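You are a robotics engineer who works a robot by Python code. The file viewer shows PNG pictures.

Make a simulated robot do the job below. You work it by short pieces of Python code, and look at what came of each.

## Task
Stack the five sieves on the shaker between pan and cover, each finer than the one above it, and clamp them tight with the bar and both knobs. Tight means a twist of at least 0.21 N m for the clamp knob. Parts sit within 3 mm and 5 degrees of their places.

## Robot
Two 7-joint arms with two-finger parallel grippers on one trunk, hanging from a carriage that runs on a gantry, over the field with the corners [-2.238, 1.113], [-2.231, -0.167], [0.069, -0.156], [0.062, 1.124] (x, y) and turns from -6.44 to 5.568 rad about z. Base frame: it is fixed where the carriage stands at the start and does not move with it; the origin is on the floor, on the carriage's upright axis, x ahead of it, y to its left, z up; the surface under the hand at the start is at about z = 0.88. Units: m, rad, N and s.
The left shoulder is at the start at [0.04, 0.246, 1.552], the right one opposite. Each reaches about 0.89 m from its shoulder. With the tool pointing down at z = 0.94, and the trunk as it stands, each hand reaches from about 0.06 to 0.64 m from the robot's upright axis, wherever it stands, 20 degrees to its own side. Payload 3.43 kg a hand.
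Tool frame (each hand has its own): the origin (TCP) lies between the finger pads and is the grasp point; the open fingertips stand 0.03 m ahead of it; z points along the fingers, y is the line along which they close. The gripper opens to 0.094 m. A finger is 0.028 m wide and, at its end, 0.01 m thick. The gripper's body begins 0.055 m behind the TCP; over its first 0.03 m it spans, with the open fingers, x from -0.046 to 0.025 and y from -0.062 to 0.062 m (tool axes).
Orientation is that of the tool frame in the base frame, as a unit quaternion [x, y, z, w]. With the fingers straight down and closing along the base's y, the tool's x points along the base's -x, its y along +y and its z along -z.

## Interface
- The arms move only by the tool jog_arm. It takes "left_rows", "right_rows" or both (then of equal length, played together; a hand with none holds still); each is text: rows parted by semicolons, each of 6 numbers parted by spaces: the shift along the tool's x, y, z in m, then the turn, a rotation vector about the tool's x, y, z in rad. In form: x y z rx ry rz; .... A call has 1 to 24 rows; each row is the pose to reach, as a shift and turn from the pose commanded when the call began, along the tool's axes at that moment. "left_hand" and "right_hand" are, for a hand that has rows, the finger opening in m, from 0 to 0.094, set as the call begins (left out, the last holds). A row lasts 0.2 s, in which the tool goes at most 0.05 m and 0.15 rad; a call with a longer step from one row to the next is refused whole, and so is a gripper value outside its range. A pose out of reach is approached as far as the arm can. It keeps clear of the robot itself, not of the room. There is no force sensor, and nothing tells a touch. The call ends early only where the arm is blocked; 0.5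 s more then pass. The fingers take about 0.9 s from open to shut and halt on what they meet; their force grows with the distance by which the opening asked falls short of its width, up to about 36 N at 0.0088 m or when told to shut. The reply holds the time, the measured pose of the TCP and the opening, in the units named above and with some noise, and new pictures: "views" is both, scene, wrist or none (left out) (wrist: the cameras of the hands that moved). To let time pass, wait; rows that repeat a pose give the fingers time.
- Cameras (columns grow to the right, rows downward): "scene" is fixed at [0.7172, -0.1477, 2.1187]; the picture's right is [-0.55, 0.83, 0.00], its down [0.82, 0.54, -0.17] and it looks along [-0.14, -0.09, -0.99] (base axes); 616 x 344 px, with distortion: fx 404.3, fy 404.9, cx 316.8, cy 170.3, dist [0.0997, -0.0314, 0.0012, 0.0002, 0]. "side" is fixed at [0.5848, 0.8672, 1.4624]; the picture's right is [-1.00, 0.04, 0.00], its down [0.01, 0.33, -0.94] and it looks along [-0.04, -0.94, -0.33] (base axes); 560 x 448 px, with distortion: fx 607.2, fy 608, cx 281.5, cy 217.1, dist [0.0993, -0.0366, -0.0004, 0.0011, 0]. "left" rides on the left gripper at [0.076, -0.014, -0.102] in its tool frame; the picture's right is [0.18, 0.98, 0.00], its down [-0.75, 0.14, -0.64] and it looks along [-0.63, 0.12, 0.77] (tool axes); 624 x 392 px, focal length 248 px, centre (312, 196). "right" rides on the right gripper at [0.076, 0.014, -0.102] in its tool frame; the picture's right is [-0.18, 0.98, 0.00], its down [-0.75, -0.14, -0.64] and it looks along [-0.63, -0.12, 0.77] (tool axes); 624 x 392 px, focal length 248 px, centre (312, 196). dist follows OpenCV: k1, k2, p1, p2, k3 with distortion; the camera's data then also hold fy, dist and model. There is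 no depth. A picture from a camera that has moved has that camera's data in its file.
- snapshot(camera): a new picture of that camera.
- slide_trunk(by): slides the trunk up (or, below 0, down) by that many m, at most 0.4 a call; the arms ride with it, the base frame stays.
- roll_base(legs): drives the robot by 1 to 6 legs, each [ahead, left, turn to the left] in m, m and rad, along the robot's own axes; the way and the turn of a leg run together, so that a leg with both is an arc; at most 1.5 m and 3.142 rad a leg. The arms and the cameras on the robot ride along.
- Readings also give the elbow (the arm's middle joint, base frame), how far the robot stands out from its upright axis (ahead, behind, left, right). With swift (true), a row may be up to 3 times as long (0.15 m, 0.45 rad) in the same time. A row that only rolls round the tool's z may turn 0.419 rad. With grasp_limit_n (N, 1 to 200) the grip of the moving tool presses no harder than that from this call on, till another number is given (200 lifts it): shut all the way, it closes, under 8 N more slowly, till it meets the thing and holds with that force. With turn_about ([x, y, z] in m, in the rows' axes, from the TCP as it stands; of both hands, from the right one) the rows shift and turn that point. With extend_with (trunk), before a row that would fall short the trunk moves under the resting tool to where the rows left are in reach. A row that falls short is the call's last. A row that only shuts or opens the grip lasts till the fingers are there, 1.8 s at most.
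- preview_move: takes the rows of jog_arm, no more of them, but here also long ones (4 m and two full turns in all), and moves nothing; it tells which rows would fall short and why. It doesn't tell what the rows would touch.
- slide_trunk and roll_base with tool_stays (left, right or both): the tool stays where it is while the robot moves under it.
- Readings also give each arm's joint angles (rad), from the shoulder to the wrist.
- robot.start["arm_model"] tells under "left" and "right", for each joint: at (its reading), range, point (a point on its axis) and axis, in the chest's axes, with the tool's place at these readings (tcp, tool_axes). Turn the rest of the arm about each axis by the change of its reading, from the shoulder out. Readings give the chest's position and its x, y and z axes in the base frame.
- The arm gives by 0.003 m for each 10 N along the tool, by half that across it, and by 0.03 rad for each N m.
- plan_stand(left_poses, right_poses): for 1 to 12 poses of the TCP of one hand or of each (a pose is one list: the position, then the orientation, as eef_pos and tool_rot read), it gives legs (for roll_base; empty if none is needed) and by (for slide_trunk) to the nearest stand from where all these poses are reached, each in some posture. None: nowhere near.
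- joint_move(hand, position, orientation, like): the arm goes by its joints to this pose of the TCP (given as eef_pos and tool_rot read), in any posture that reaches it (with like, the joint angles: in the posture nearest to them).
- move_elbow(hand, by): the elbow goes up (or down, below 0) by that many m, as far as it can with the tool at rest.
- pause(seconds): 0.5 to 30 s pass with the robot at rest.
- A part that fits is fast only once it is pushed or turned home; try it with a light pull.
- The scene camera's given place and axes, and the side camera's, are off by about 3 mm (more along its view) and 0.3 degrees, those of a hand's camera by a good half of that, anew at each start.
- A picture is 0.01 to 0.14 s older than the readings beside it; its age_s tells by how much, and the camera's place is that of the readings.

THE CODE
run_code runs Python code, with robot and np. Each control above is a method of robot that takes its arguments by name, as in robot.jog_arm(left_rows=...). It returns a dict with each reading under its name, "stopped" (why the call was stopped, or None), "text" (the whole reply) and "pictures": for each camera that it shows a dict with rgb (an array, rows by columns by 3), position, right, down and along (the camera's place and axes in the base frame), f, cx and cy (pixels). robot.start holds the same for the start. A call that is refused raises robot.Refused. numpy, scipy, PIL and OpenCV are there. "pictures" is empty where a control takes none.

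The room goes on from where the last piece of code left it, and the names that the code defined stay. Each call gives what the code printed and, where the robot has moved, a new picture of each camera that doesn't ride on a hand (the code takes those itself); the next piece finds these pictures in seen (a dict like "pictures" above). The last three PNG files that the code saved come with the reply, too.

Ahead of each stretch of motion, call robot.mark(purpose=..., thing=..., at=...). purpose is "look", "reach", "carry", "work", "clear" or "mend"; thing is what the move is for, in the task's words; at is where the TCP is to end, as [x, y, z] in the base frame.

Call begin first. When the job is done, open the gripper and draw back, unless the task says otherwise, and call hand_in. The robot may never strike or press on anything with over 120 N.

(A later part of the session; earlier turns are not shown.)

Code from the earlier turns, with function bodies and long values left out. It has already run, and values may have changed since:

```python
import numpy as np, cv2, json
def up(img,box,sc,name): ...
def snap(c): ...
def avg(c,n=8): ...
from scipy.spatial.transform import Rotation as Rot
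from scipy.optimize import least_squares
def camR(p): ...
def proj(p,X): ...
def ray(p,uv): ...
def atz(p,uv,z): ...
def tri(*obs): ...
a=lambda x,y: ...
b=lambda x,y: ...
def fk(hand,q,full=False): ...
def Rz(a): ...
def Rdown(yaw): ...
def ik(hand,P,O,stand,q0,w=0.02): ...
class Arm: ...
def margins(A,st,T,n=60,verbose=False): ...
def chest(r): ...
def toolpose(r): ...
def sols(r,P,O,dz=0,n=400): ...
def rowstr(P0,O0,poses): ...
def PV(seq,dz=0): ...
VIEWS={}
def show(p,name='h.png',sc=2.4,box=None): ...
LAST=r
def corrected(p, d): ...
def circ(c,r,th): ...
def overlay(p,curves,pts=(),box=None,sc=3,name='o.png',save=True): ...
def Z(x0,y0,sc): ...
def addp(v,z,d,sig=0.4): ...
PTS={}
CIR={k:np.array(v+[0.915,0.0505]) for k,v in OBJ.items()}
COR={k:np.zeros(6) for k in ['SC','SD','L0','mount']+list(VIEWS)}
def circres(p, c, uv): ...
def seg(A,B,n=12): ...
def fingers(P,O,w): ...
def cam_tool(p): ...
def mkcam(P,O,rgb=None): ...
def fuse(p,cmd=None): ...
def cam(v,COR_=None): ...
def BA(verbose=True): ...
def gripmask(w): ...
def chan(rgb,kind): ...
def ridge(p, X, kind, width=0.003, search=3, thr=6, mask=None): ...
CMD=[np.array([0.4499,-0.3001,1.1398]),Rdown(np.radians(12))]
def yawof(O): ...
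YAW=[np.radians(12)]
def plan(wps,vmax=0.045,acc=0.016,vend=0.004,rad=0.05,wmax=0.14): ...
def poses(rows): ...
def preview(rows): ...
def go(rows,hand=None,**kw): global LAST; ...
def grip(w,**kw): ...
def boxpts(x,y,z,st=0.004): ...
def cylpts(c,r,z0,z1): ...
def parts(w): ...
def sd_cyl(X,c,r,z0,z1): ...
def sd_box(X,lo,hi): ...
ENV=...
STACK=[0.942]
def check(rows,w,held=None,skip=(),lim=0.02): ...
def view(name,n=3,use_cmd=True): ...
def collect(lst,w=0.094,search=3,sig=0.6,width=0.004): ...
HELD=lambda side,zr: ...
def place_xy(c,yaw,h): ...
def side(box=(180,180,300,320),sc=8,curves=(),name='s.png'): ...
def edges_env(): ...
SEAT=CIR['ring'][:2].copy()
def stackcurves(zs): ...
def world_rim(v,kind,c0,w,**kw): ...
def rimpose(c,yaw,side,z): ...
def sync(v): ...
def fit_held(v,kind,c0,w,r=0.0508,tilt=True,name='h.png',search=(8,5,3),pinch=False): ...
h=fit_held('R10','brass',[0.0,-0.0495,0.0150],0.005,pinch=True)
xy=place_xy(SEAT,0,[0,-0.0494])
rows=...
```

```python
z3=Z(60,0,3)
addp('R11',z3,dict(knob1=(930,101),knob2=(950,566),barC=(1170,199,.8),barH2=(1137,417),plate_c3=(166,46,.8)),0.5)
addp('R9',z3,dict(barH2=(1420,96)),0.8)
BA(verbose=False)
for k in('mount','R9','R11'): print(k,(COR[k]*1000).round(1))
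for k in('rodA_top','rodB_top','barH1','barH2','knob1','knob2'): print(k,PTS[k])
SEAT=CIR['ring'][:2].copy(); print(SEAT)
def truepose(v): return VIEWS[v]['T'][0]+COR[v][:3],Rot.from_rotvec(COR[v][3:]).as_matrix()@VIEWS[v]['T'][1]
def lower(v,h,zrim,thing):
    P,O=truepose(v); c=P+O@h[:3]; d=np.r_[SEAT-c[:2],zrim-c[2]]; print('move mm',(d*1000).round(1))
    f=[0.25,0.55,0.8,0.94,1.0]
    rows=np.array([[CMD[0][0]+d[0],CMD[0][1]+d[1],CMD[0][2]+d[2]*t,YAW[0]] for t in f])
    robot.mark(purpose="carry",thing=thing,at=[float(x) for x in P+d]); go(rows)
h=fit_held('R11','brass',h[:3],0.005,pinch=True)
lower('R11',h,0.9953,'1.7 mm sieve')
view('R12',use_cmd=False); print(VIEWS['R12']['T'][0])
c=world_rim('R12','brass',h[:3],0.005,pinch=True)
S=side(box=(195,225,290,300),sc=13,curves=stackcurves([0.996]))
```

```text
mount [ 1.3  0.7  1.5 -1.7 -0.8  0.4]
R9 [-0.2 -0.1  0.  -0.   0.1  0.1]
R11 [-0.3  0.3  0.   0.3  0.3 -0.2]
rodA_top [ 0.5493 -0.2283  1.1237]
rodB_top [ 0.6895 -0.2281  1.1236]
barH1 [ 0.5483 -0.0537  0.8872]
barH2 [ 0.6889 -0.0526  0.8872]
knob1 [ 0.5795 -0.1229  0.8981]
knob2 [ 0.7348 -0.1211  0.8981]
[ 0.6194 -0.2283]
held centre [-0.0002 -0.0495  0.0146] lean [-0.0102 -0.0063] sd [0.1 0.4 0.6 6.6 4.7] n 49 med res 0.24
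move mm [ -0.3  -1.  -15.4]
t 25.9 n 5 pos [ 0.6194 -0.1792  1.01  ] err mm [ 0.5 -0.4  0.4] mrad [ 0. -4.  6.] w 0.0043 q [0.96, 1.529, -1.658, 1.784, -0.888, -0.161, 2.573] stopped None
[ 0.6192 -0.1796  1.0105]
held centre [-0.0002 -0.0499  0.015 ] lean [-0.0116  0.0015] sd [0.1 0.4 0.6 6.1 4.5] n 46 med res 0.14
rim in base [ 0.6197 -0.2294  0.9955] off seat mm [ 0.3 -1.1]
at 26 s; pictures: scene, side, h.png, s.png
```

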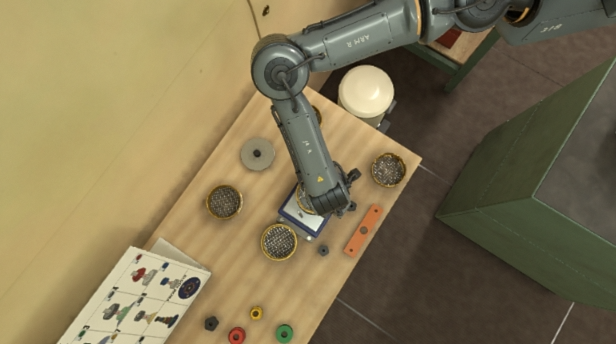

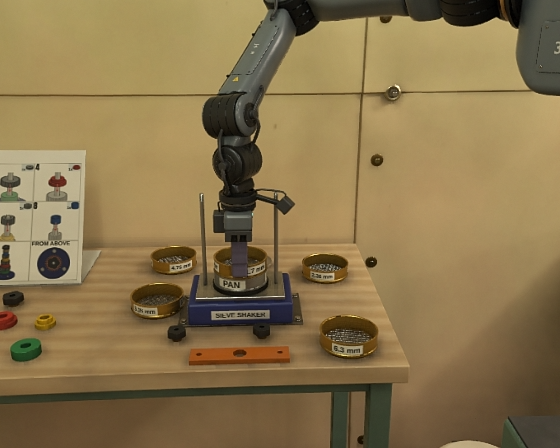

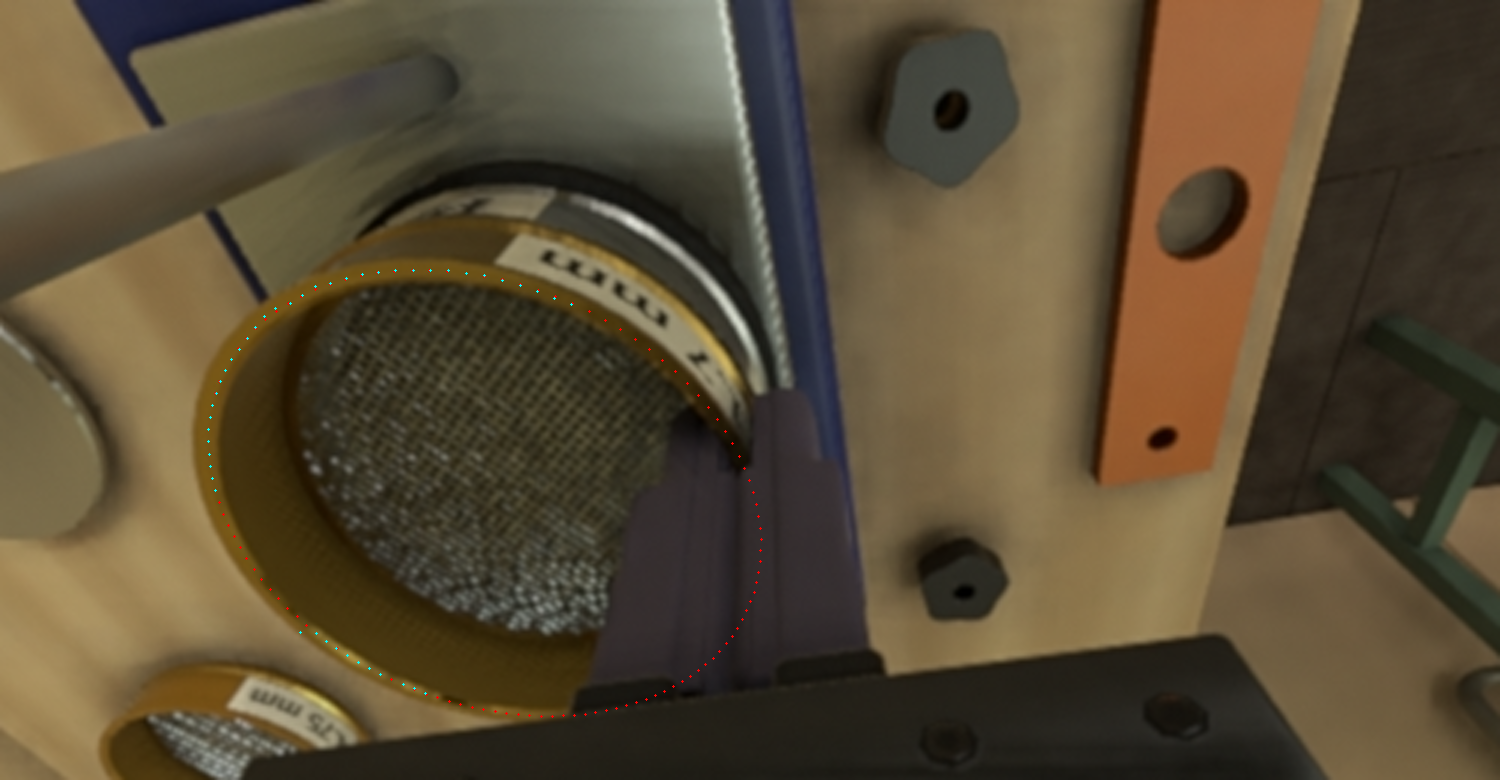

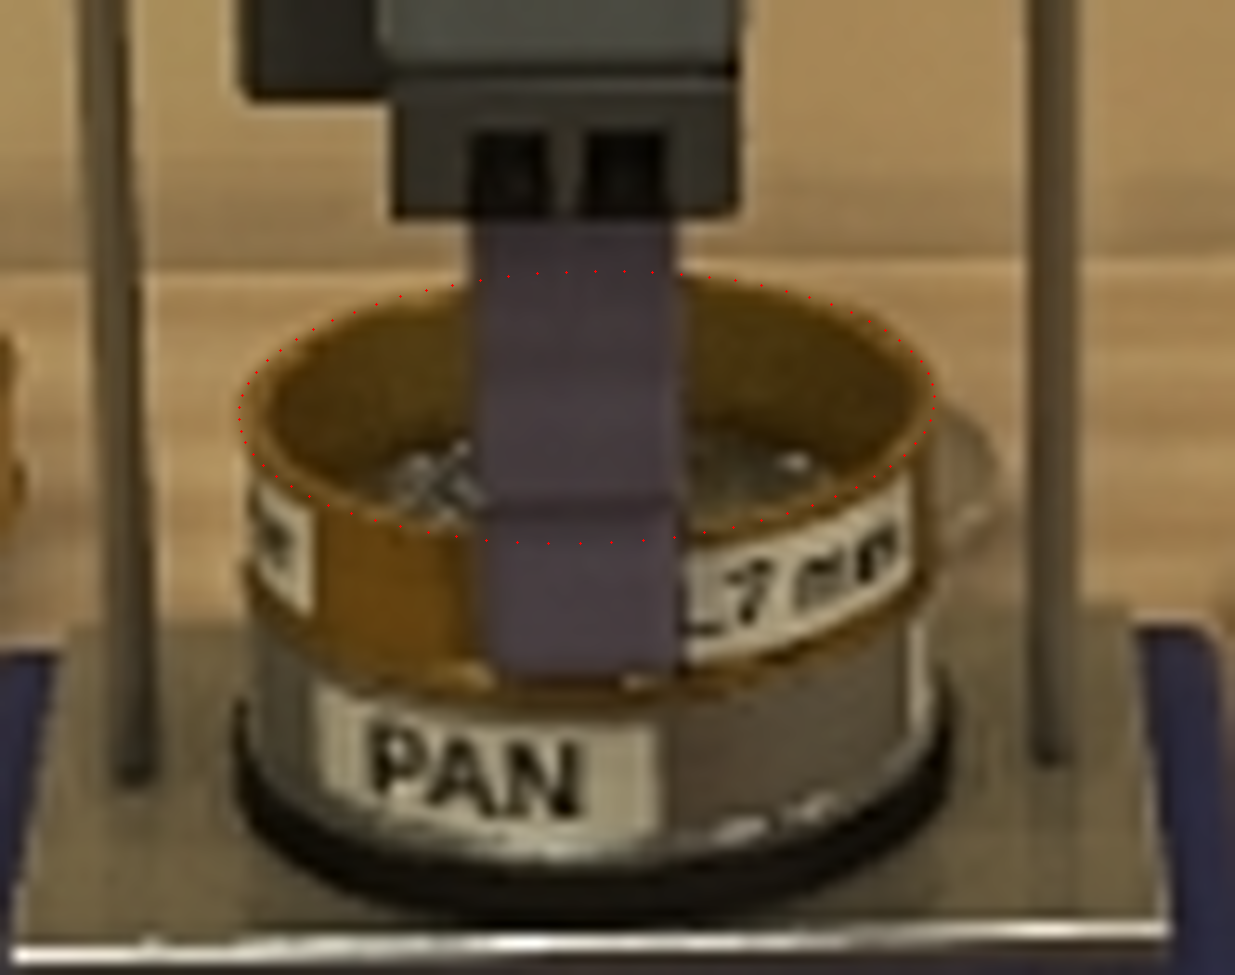

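```python
robot.mark(purpose="clear",thing="1.7 mm sieve",at=[float(x) for x in CMD[0]])
grip(0.026)
view('R13',use_cmd=False); print(VIEWS['R13']['T'][0])
c=world_rim('R13','brass',h[:3],0.026,tilt=True)
STACK[0]=0.996
g=rimpose(CIR['s2.36'],10,1,0.9255); print(g)
rows=plan([(CMD[0][0],CMD[0][1],1.10,0,0.045),(0.61,-0.33,1.11,4,0.07),(g[0],g[1],1.05,10,0.08),g]); check(rows,0.026,skip=('stack',)); print(preview(rows))
S=side(box=(195,225,290,300),sc=13,curves=stackcurves([0.996]))
```

```text
t 26.7 n 1 pos [ 0.6182 -0.1789  1.0086] err mm [-0.7 -0.1 -1. ] mrad [ 0. -2. -2.] w 0.0264 q [0.958, 1.529, -1.66, 1.782, -0.885, -0.161, 2.578] stopped None
[ 0.6181 -0.1794  1.0088]
held centre [-0.0012 -0.0497  0.0147] lean [-0.0046 -0.0026] sd [0.1 0.1 0.2 4.  3.3] n 70 med res 0.13
rim in base [ 0.6192 -0.2291  0.9941] off seat mm [-0.2 -0.8]
(np.float64(0.4416039653306086), np.float64(-0.4364595911657179), 0.9255, 10)
16 rows; ['fingers-table 17.5mm @16.0', 'fingers-s2.36 -14.5mm @16.0']
every row is in reach
at 27 s; pictures: scene, side, h.png, s.png
```

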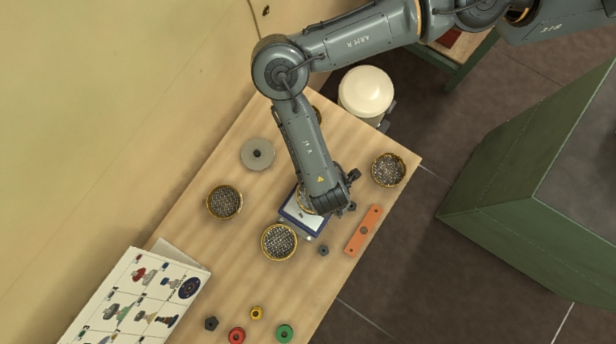

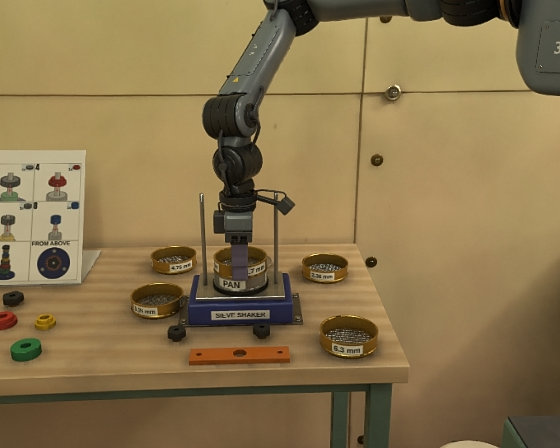

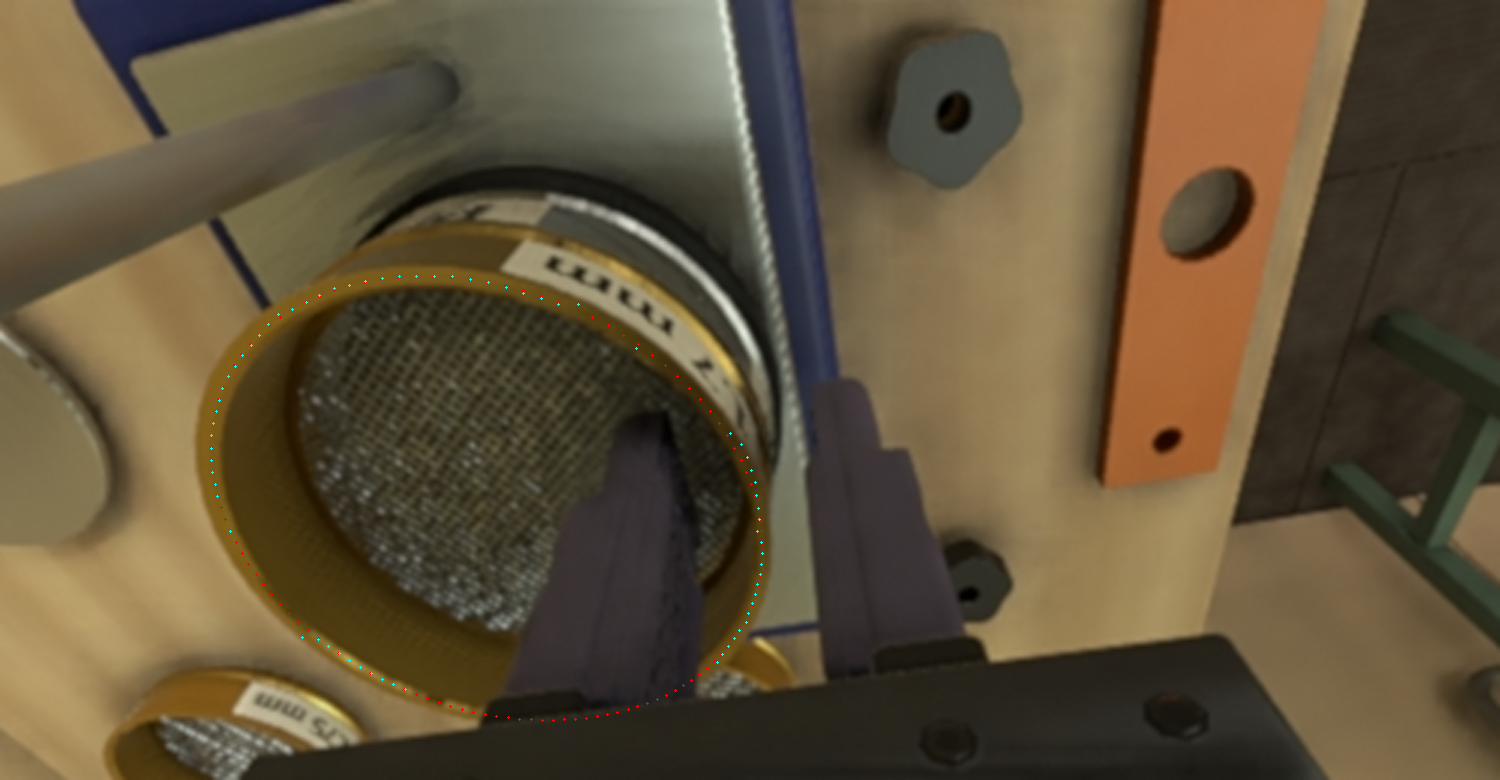

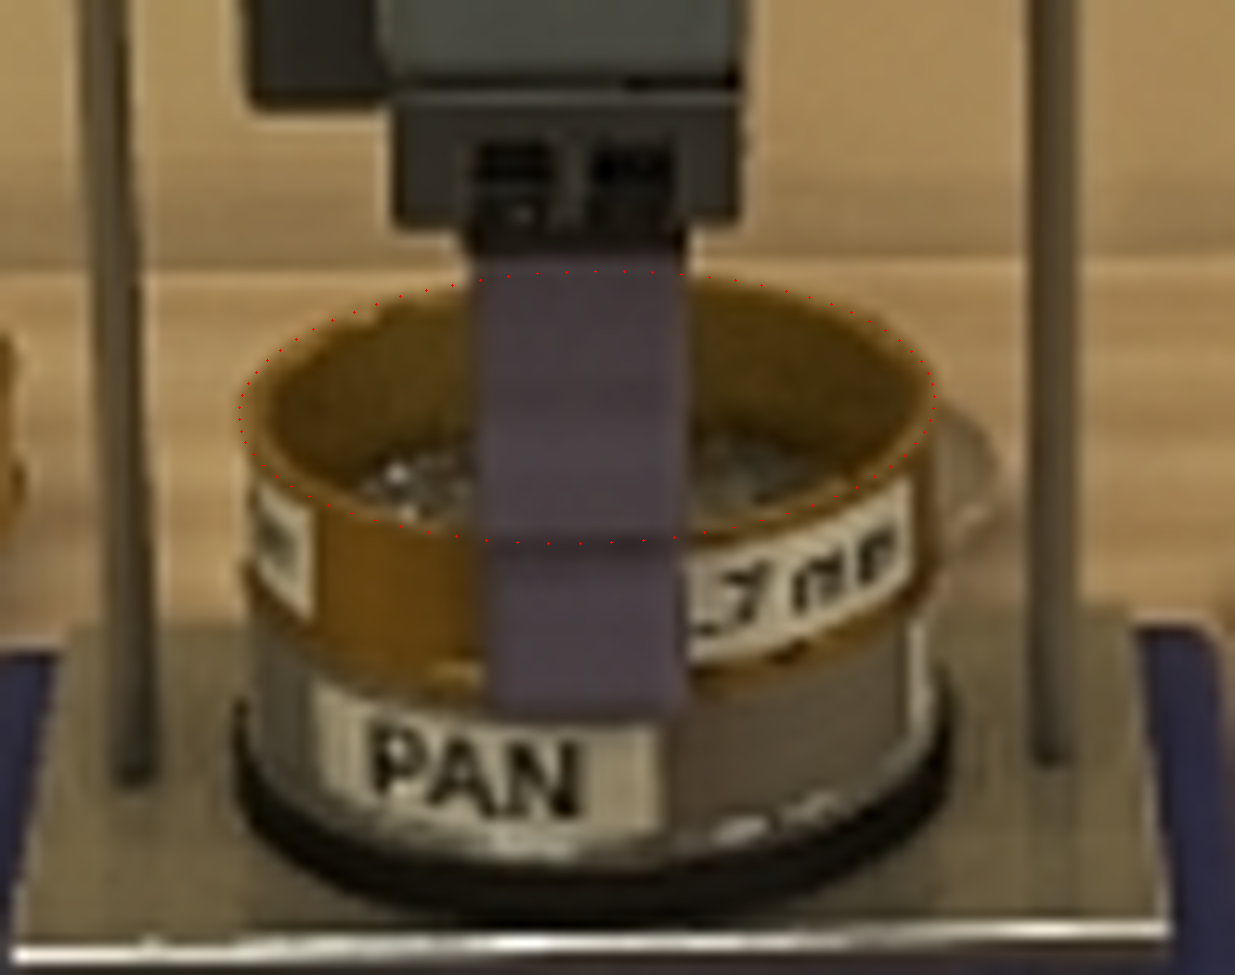

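```python
STACK[0]=0.995
robot.mark(purpose="reach",thing="2.36 mm sieve",at=[float(x) for x in g[:3]])
go(rows)
view('R14',use_cmd=False); print(VIEWS['R14']['T'][0])
c=world_rim('R14','brass',[0,0.0495,VIEWS['R14']['T'][0][2]-0.9088],0.026,tilt=False)
```

```text
t 30.4 n 16 pos [ 0.4412 -0.4387  0.9274] err mm [-0.4 -2.2  1.9] mrad [ 1.8  2.2 -2.3] w 0.0264 q [0.885, 1.691, -2.55, 1.735, 0.089, -0.087, 2.098] stopped None
[ 0.4413 -0.4379  0.9272]
held centre [0.0002 0.0506 0.0163] lean [-0.  0.] sd [0.  0.1 0.1 0.1 0.1] n 92 med res 0.14
rim in base [ 0.4324 -0.3881  0.9109] off seat mm [-187.  -159.8]
at 30 s; pictures: scene, side, h.png
```

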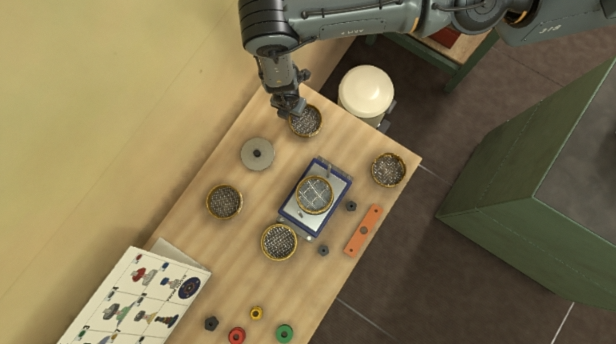

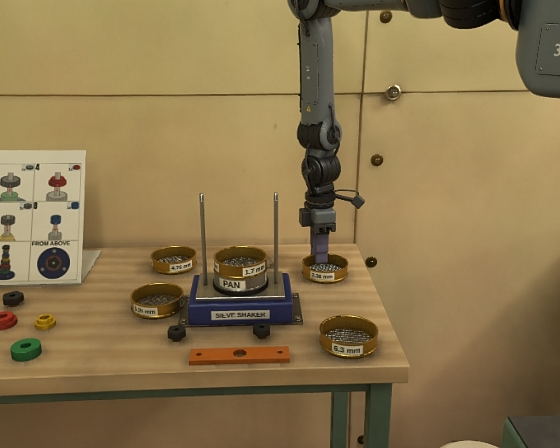

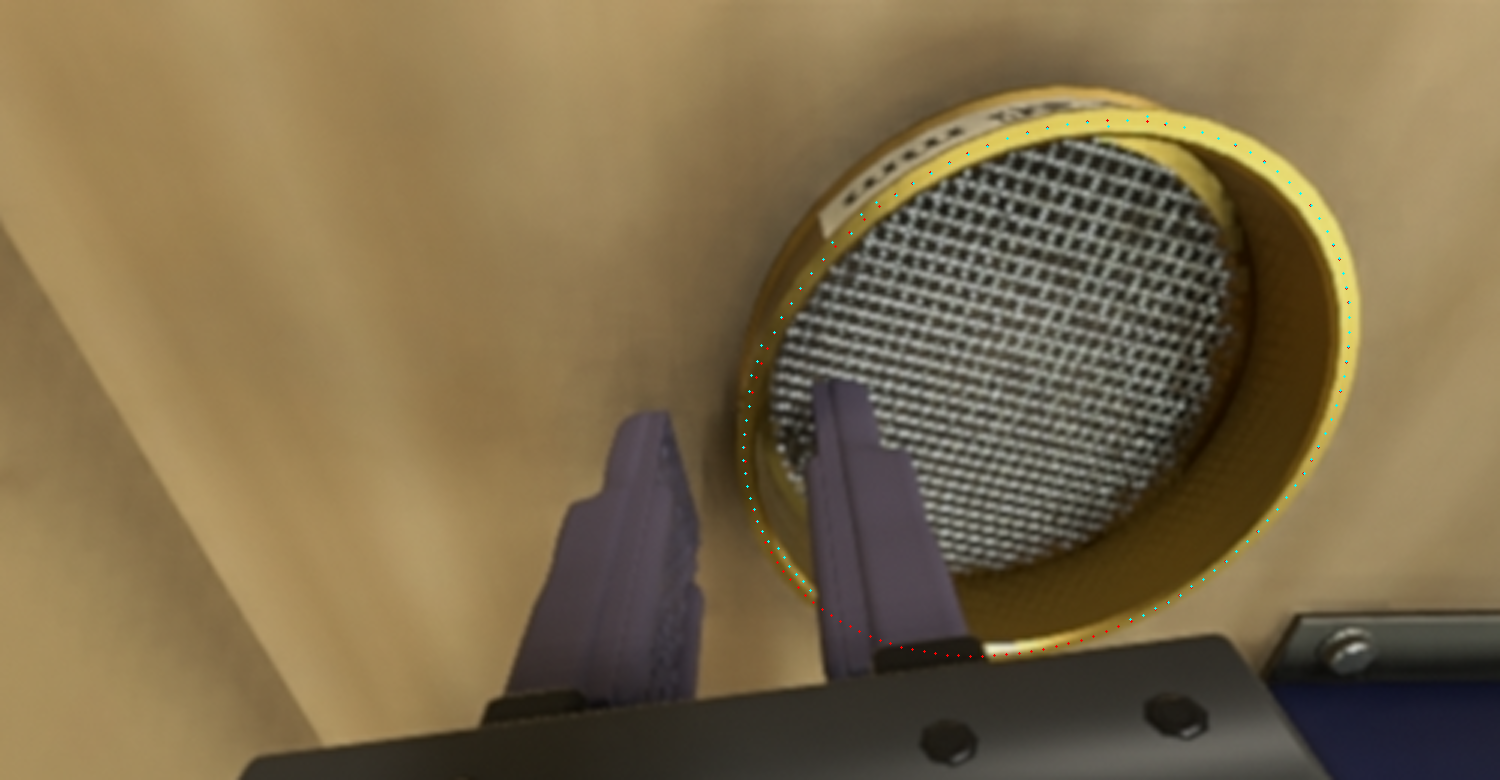

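```python
sync('R14')
robot.mark(purpose="reach",thing="2.36 mm sieve",at=[float(x) for x in CMD[0]])
grip(0.0)
view('R15',use_cmd=False)
h=fit_held('R15','brass',[0.0,0.0494,0.0165],0.005,pinch=True,name='a.png')
assert abs(h[0])<0.002 and 0.003<LAST['right_gripper_width']<0.006
xy=place_xy(SEAT,10,h); print(xy)
rows=plan([(CMD[0][0],CMD[0][1],1.05,10,0.07),(0.625,-0.42,1.062,10,0.07),(xy[0],xy[1],1.058,10,0.01),(xy[0],xy[1],1.050,10)],vmax=0.042,acc=0.014); check(rows,0.005,HELD(1,h[2]),skip=('s2.36',)); pv=preview(rows); print(pv)
assert pv.startswith('every')
robot.mark(purpose="carry",thing="2.36 mm sieve",at=[float(xy[0]),float(xy[1]),1.036])
go(rows); del ENV['s2.36']
view('R16',use_cmd=False); print(VIEWS['R16']['T'][0])
c=world_rim('R16','brass',h[:3],0.005,pinch=True)
S=side(box=(195,215,290,300),sc=12,curves=stackcurves([0.995]))
```

```text
t 31.2 n 1 pos [ 0.4411 -0.4387  0.9273] err mm [-0.2 -0.8  0.1] mrad [ 1.8  2.2 -2.3] w 0.0048 q [0.885, 1.691, -2.55, 1.735, 0.091, -0.087, 2.098] stopped None
held centre [-0.0001  0.0493  0.0161] lean [0.0037 0.0011] sd [0.1 0.2 0.5 5.6 3.9] n 69 med res 0.06
[ 0.6279 -0.2768]
14 rows; ['fingers-table 19.2mm @0.0', 'held-rodA 12.9mm @13.0', 'held-rodB 13.3mm @14.0', 'held-table 2.1mm @0.0', 'held-stack 7.9mm @14.0']
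every row is in reach
t 34.5 n 14 pos [ 0.6297 -0.2778  1.0486] err mm [ 1.8 -1.  -1.4] mrad [-4.  -0.3 -0.3] w 0.0048 q [0.691, 1.759, -1.452, 1.792, -0.81, -0.009, 2.246] stopped None
[ 0.6299 -0.2776  1.0486]
held centre [-0.      0.0495  0.0165] lean [ 0.0041 -0.0007] sd [0.1 0.3 0.6 5.6 4.8] n 63 med res 0.09
rim in base [ 0.6215 -0.2289  1.0319] off seat mm [ 2.1 -0.6]
at 34 s; pictures: scene, side, a.png, h.png, s.png
```

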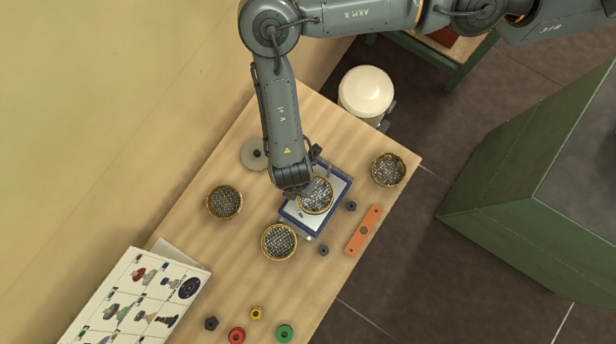

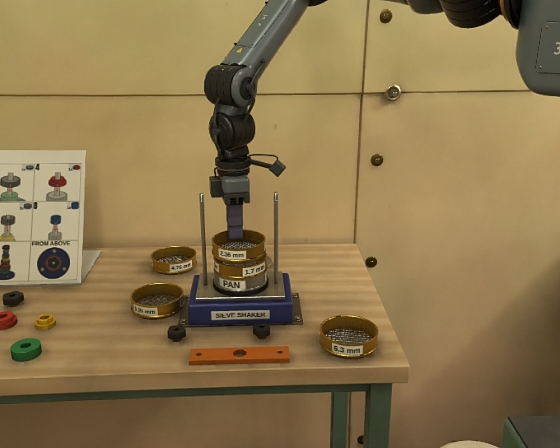

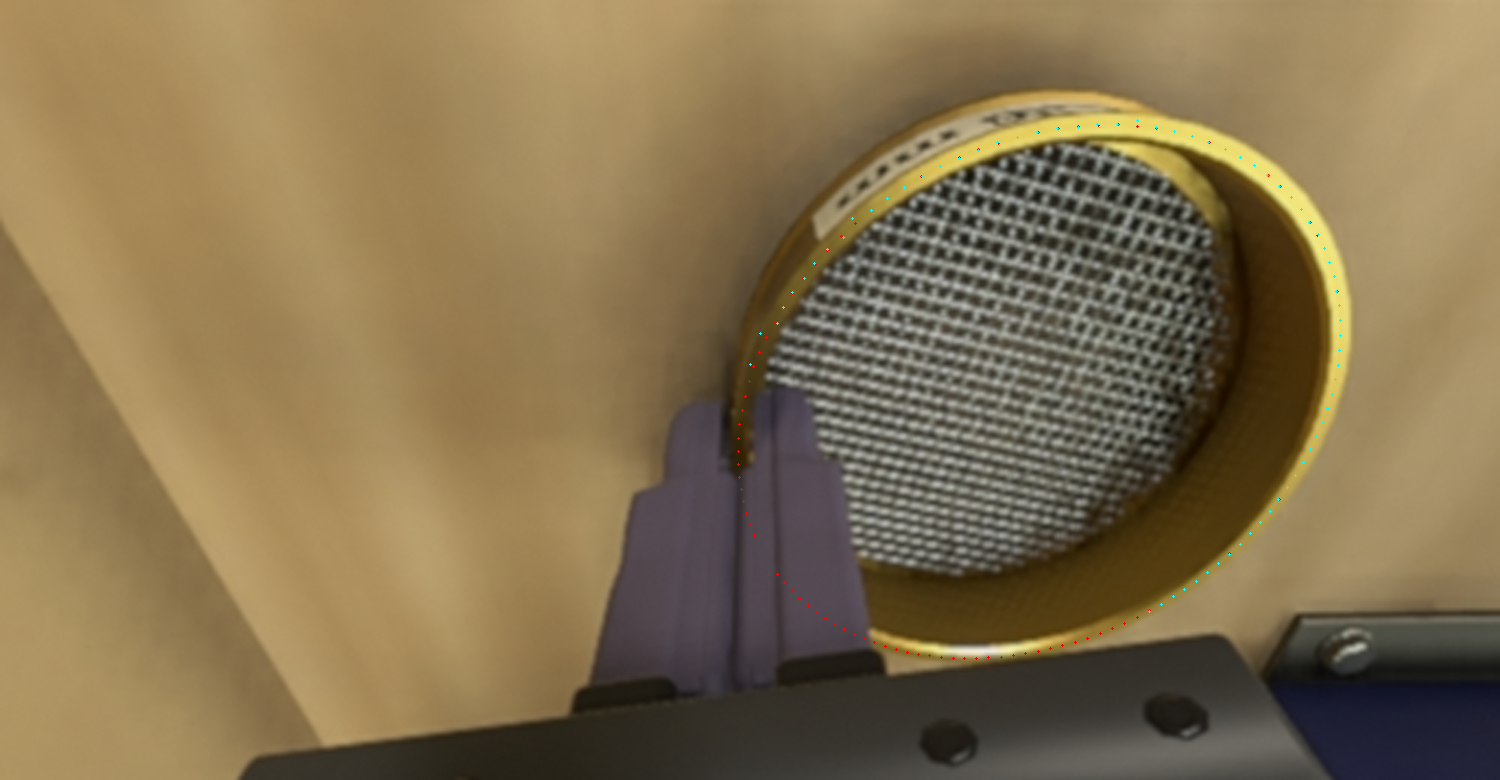

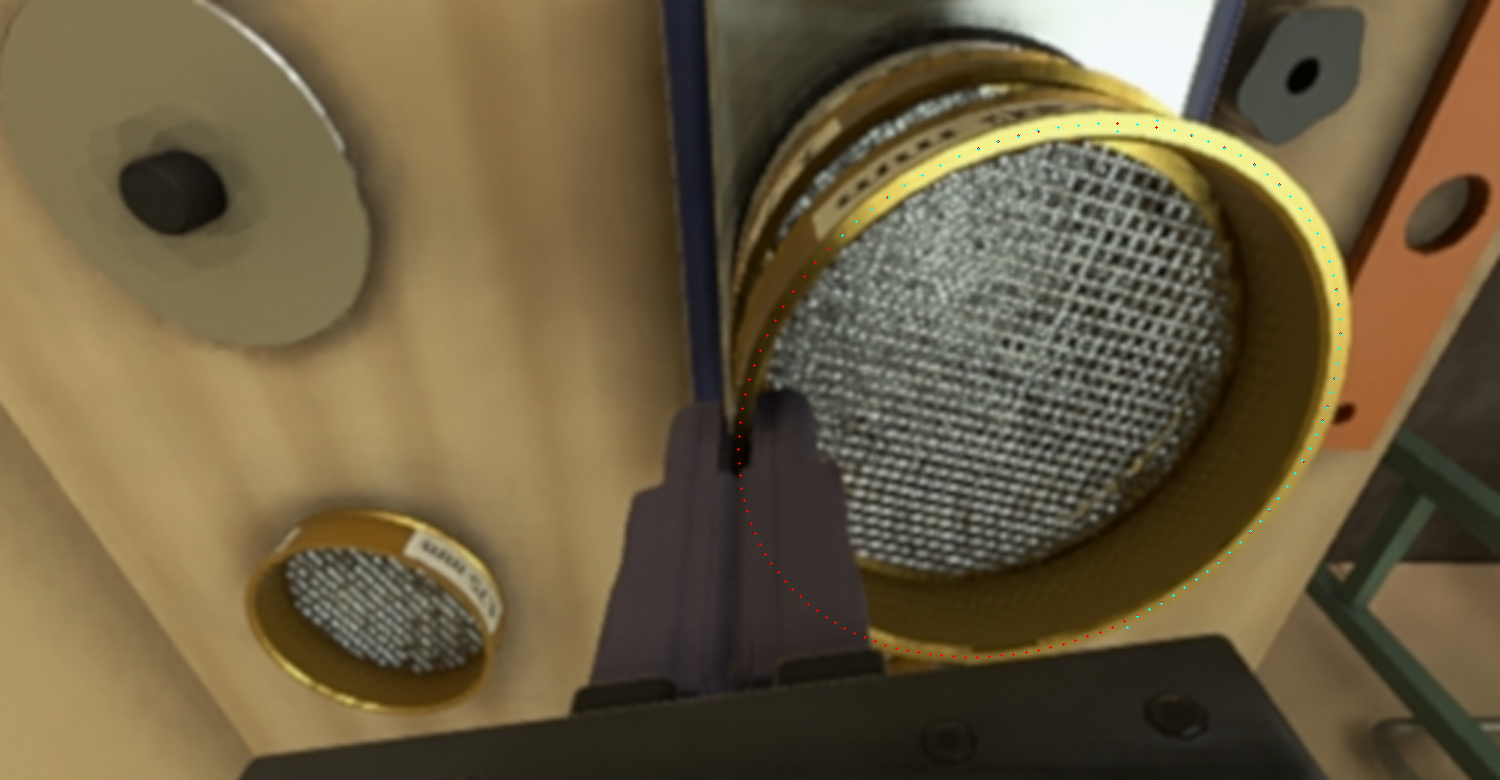

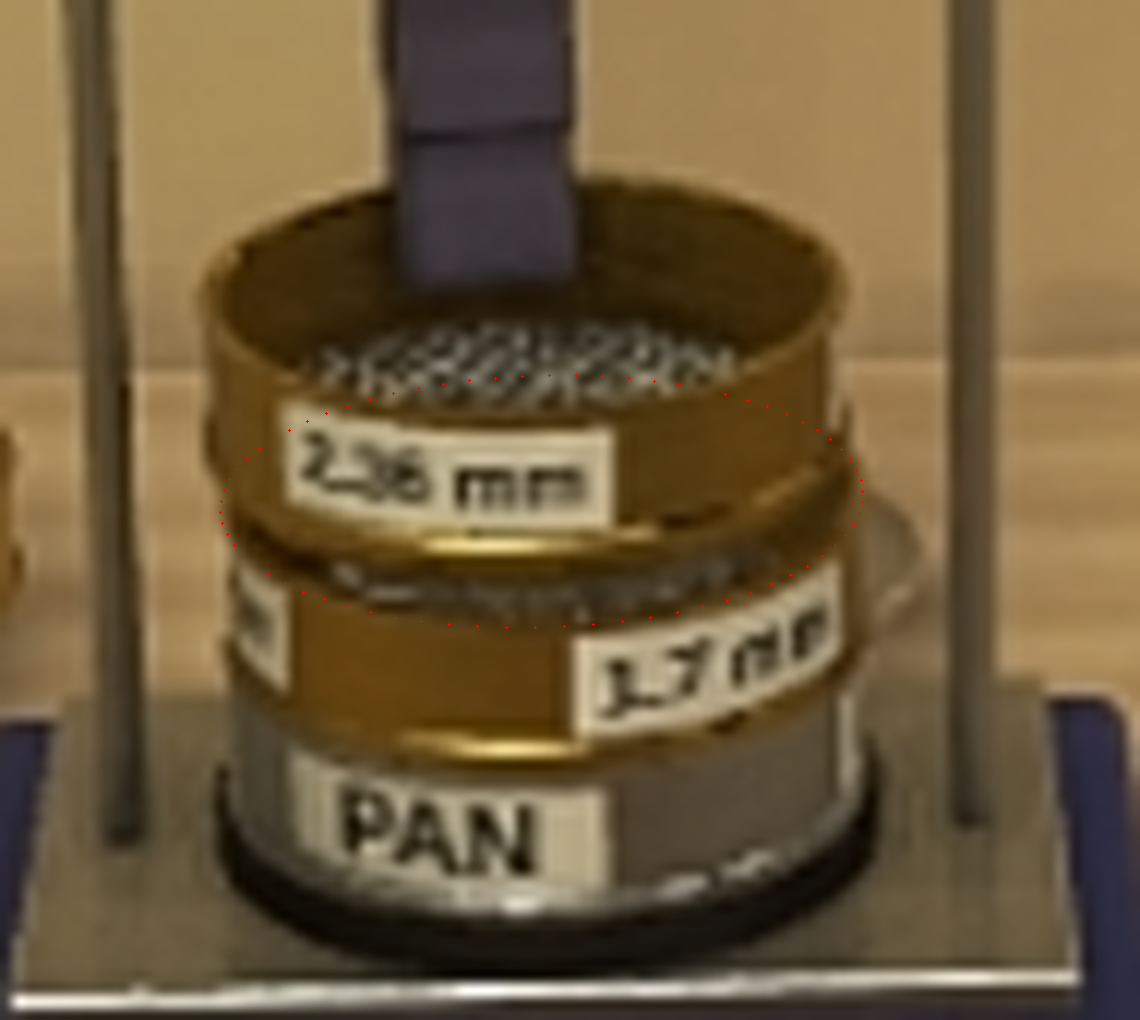

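```python
addp('R16',z3,dict(knob1=(1303,76),barC=(1447,214,.8),coverknob=(157,198,1)),0.5)
collect([('R16','s4.75')],w=0.005,search=3,sig=0.8,width=0.003)
BA(verbose=False); print((COR['R16']*1000).round(1),(COR['mount']*1000).round(1),CIR['s4.75']); SEAT=CIR['ring'][:2].copy(); print(SEAT)
h=fit_held('R16','brass',h[:3],0.005,pinch=True)
lower('R16',h,1.0203,'2.36 mm sieve')
view('R17',use_cmd=False); print(VIEWS['R17']['T'][0])
c=world_rim('R17','brass',h[:3],0.005,pinch=True)
S=side(box=(195,215,290,300),sc=12,curves=stackcurves([1.020]))
```

```text
R16 s4.75 21 0.004
[-0.   0.2  0.3  0.7  0.1 -0.3] [ 1.2  0.7  1.4 -1.4 -0.6  0.7] [ 0.7804 -0.4497  0.9085  0.051 ]
[ 0.6194 -0.2283]
held centre [-0.      0.0495  0.0164] lean [ 0.0039 -0.0009] sd [0.1 0.3 0.6 5.6 4.8] n 63 med res 0.08
move mm [ -2.    0.4 -11.9]
t 35.5 n 5 pos [ 0.6274 -0.2756  1.0402] err mm [1.5 0.9 2.1] mrad [-0.2  2.  -2.3] w 0.0048 q [0.677, 1.744, -1.47, 1.784, -0.78, -0.016, 2.248] stopped None
[ 0.627  -0.2757  1.0397]
held centre [-0.      0.0494  0.0162] lean [ 0.0019 -0.0013] sd [0.1 0.3 0.6 5.6 4.9] n 65 med res 0.07
rim in base [ 0.6186 -0.227   1.0235] off seat mm [-0.9  1.3]
at 36 s; pictures: scene, side, h.png, s.png
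```

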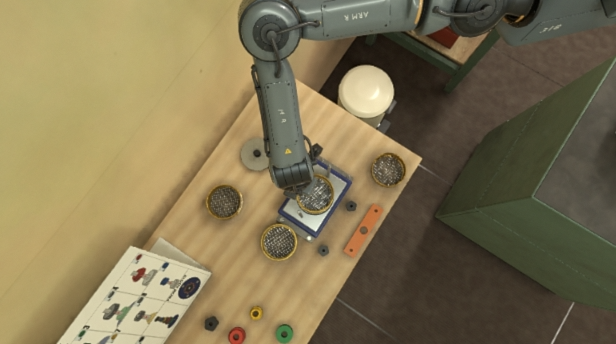

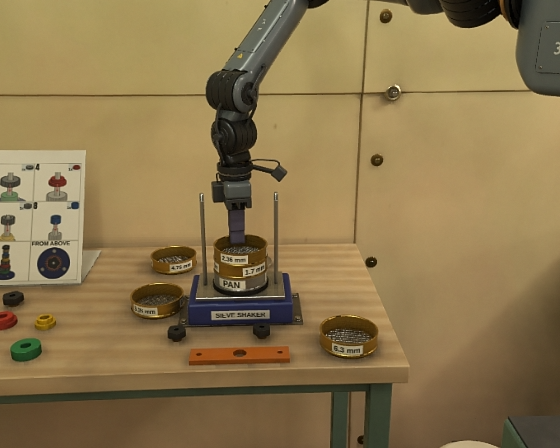

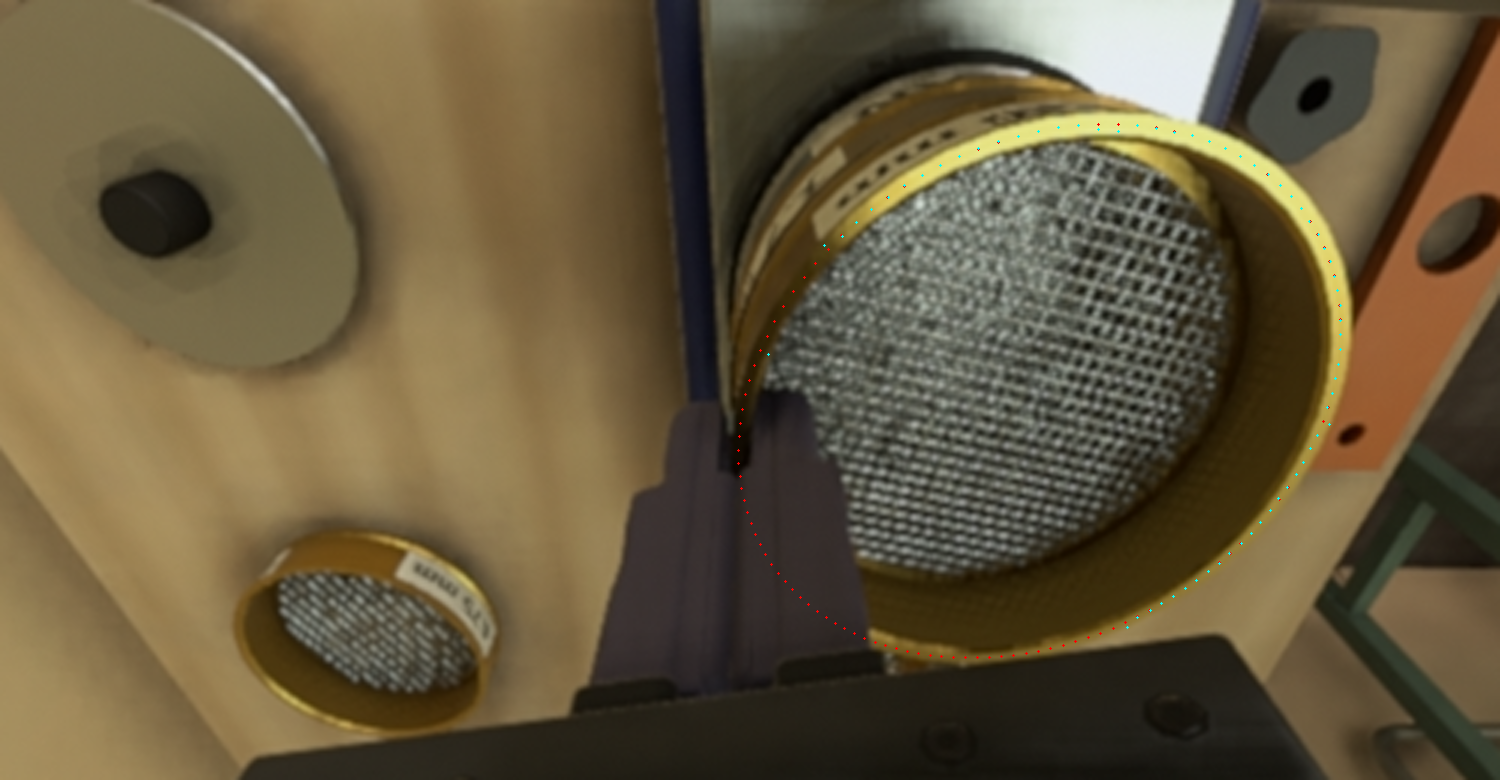

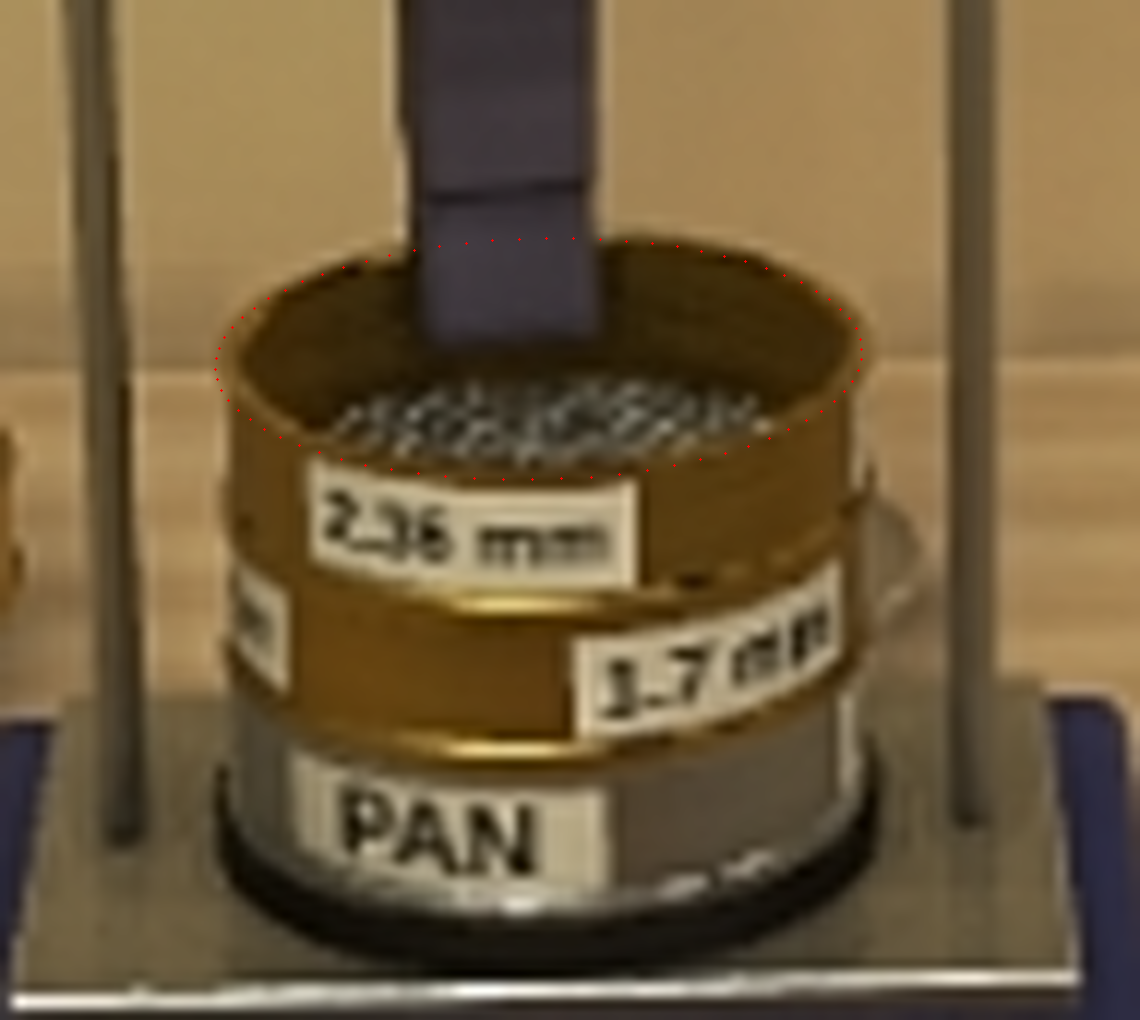

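```python
robot.mark(purpose="clear",thing="2.36 mm sieve",at=[float(x) for x in CMD[0]])
grip(0.026)
view('R18',use_cmd=False); print(VIEWS['R18']['T'][0])
c=world_rim('R18','brass',h[:3]-[0,0,0.002],0.026,tilt=True)
STACK[0]=1.022
g=rimpose(CIR['s3.35'],-5,-1,0.9245); print(g)
rows=plan([(CMD[0][0]-0.003,CMD[0][1],1.11,8,0.04),(0.635,-0.155,1.115,2,0.05),(g[0],g[1]+0.01,1.10,-5,0.07),(g[0],g[1],0.99,-5,0.03),g]); check(rows,0.026,skip=('stack',),lim=0.03); print(preview(rows))
S=side(box=(195,215,290,300),sc=12,curves=stackcurves([1.0215]))
```

```text
t 36.5 n 1 pos [ 0.6274 -0.276   1.0376] err mm [ 1.5  0.5 -0.5] mrad [-0.2  2.  -2.3] w 0.0263 q [0.675, 1.738, -1.471, 1.778, -0.775, -0.016, 2.246] stopped None
[ 0.6269 -0.2761  1.0367]
held centre [0.0004 0.0487 0.0129] lean [0.0067 0.0078] sd [0.1 0.1 0.3 4.8 3.1] n 71 med res 0.09
rim in base [ 0.6182 -0.2282  1.0238] off seat mm [-1.2  0.1]
(np.float64(0.7922479521152184), np.float64(-0.19466147889321295), 0.9245, -5)
16 rows; ['fingers-rodB 25.6mm @8.0', 'fingers-table 16.5mm @16.0', 'fingers-s3.35 -15.5mm @16.0', 'body-rodB 22.7mm @0.0', 'camera-rodA 23.5mm @0.0']
every row is in reach
at 37 s; pictures: scene, side, h.png, s.png
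```

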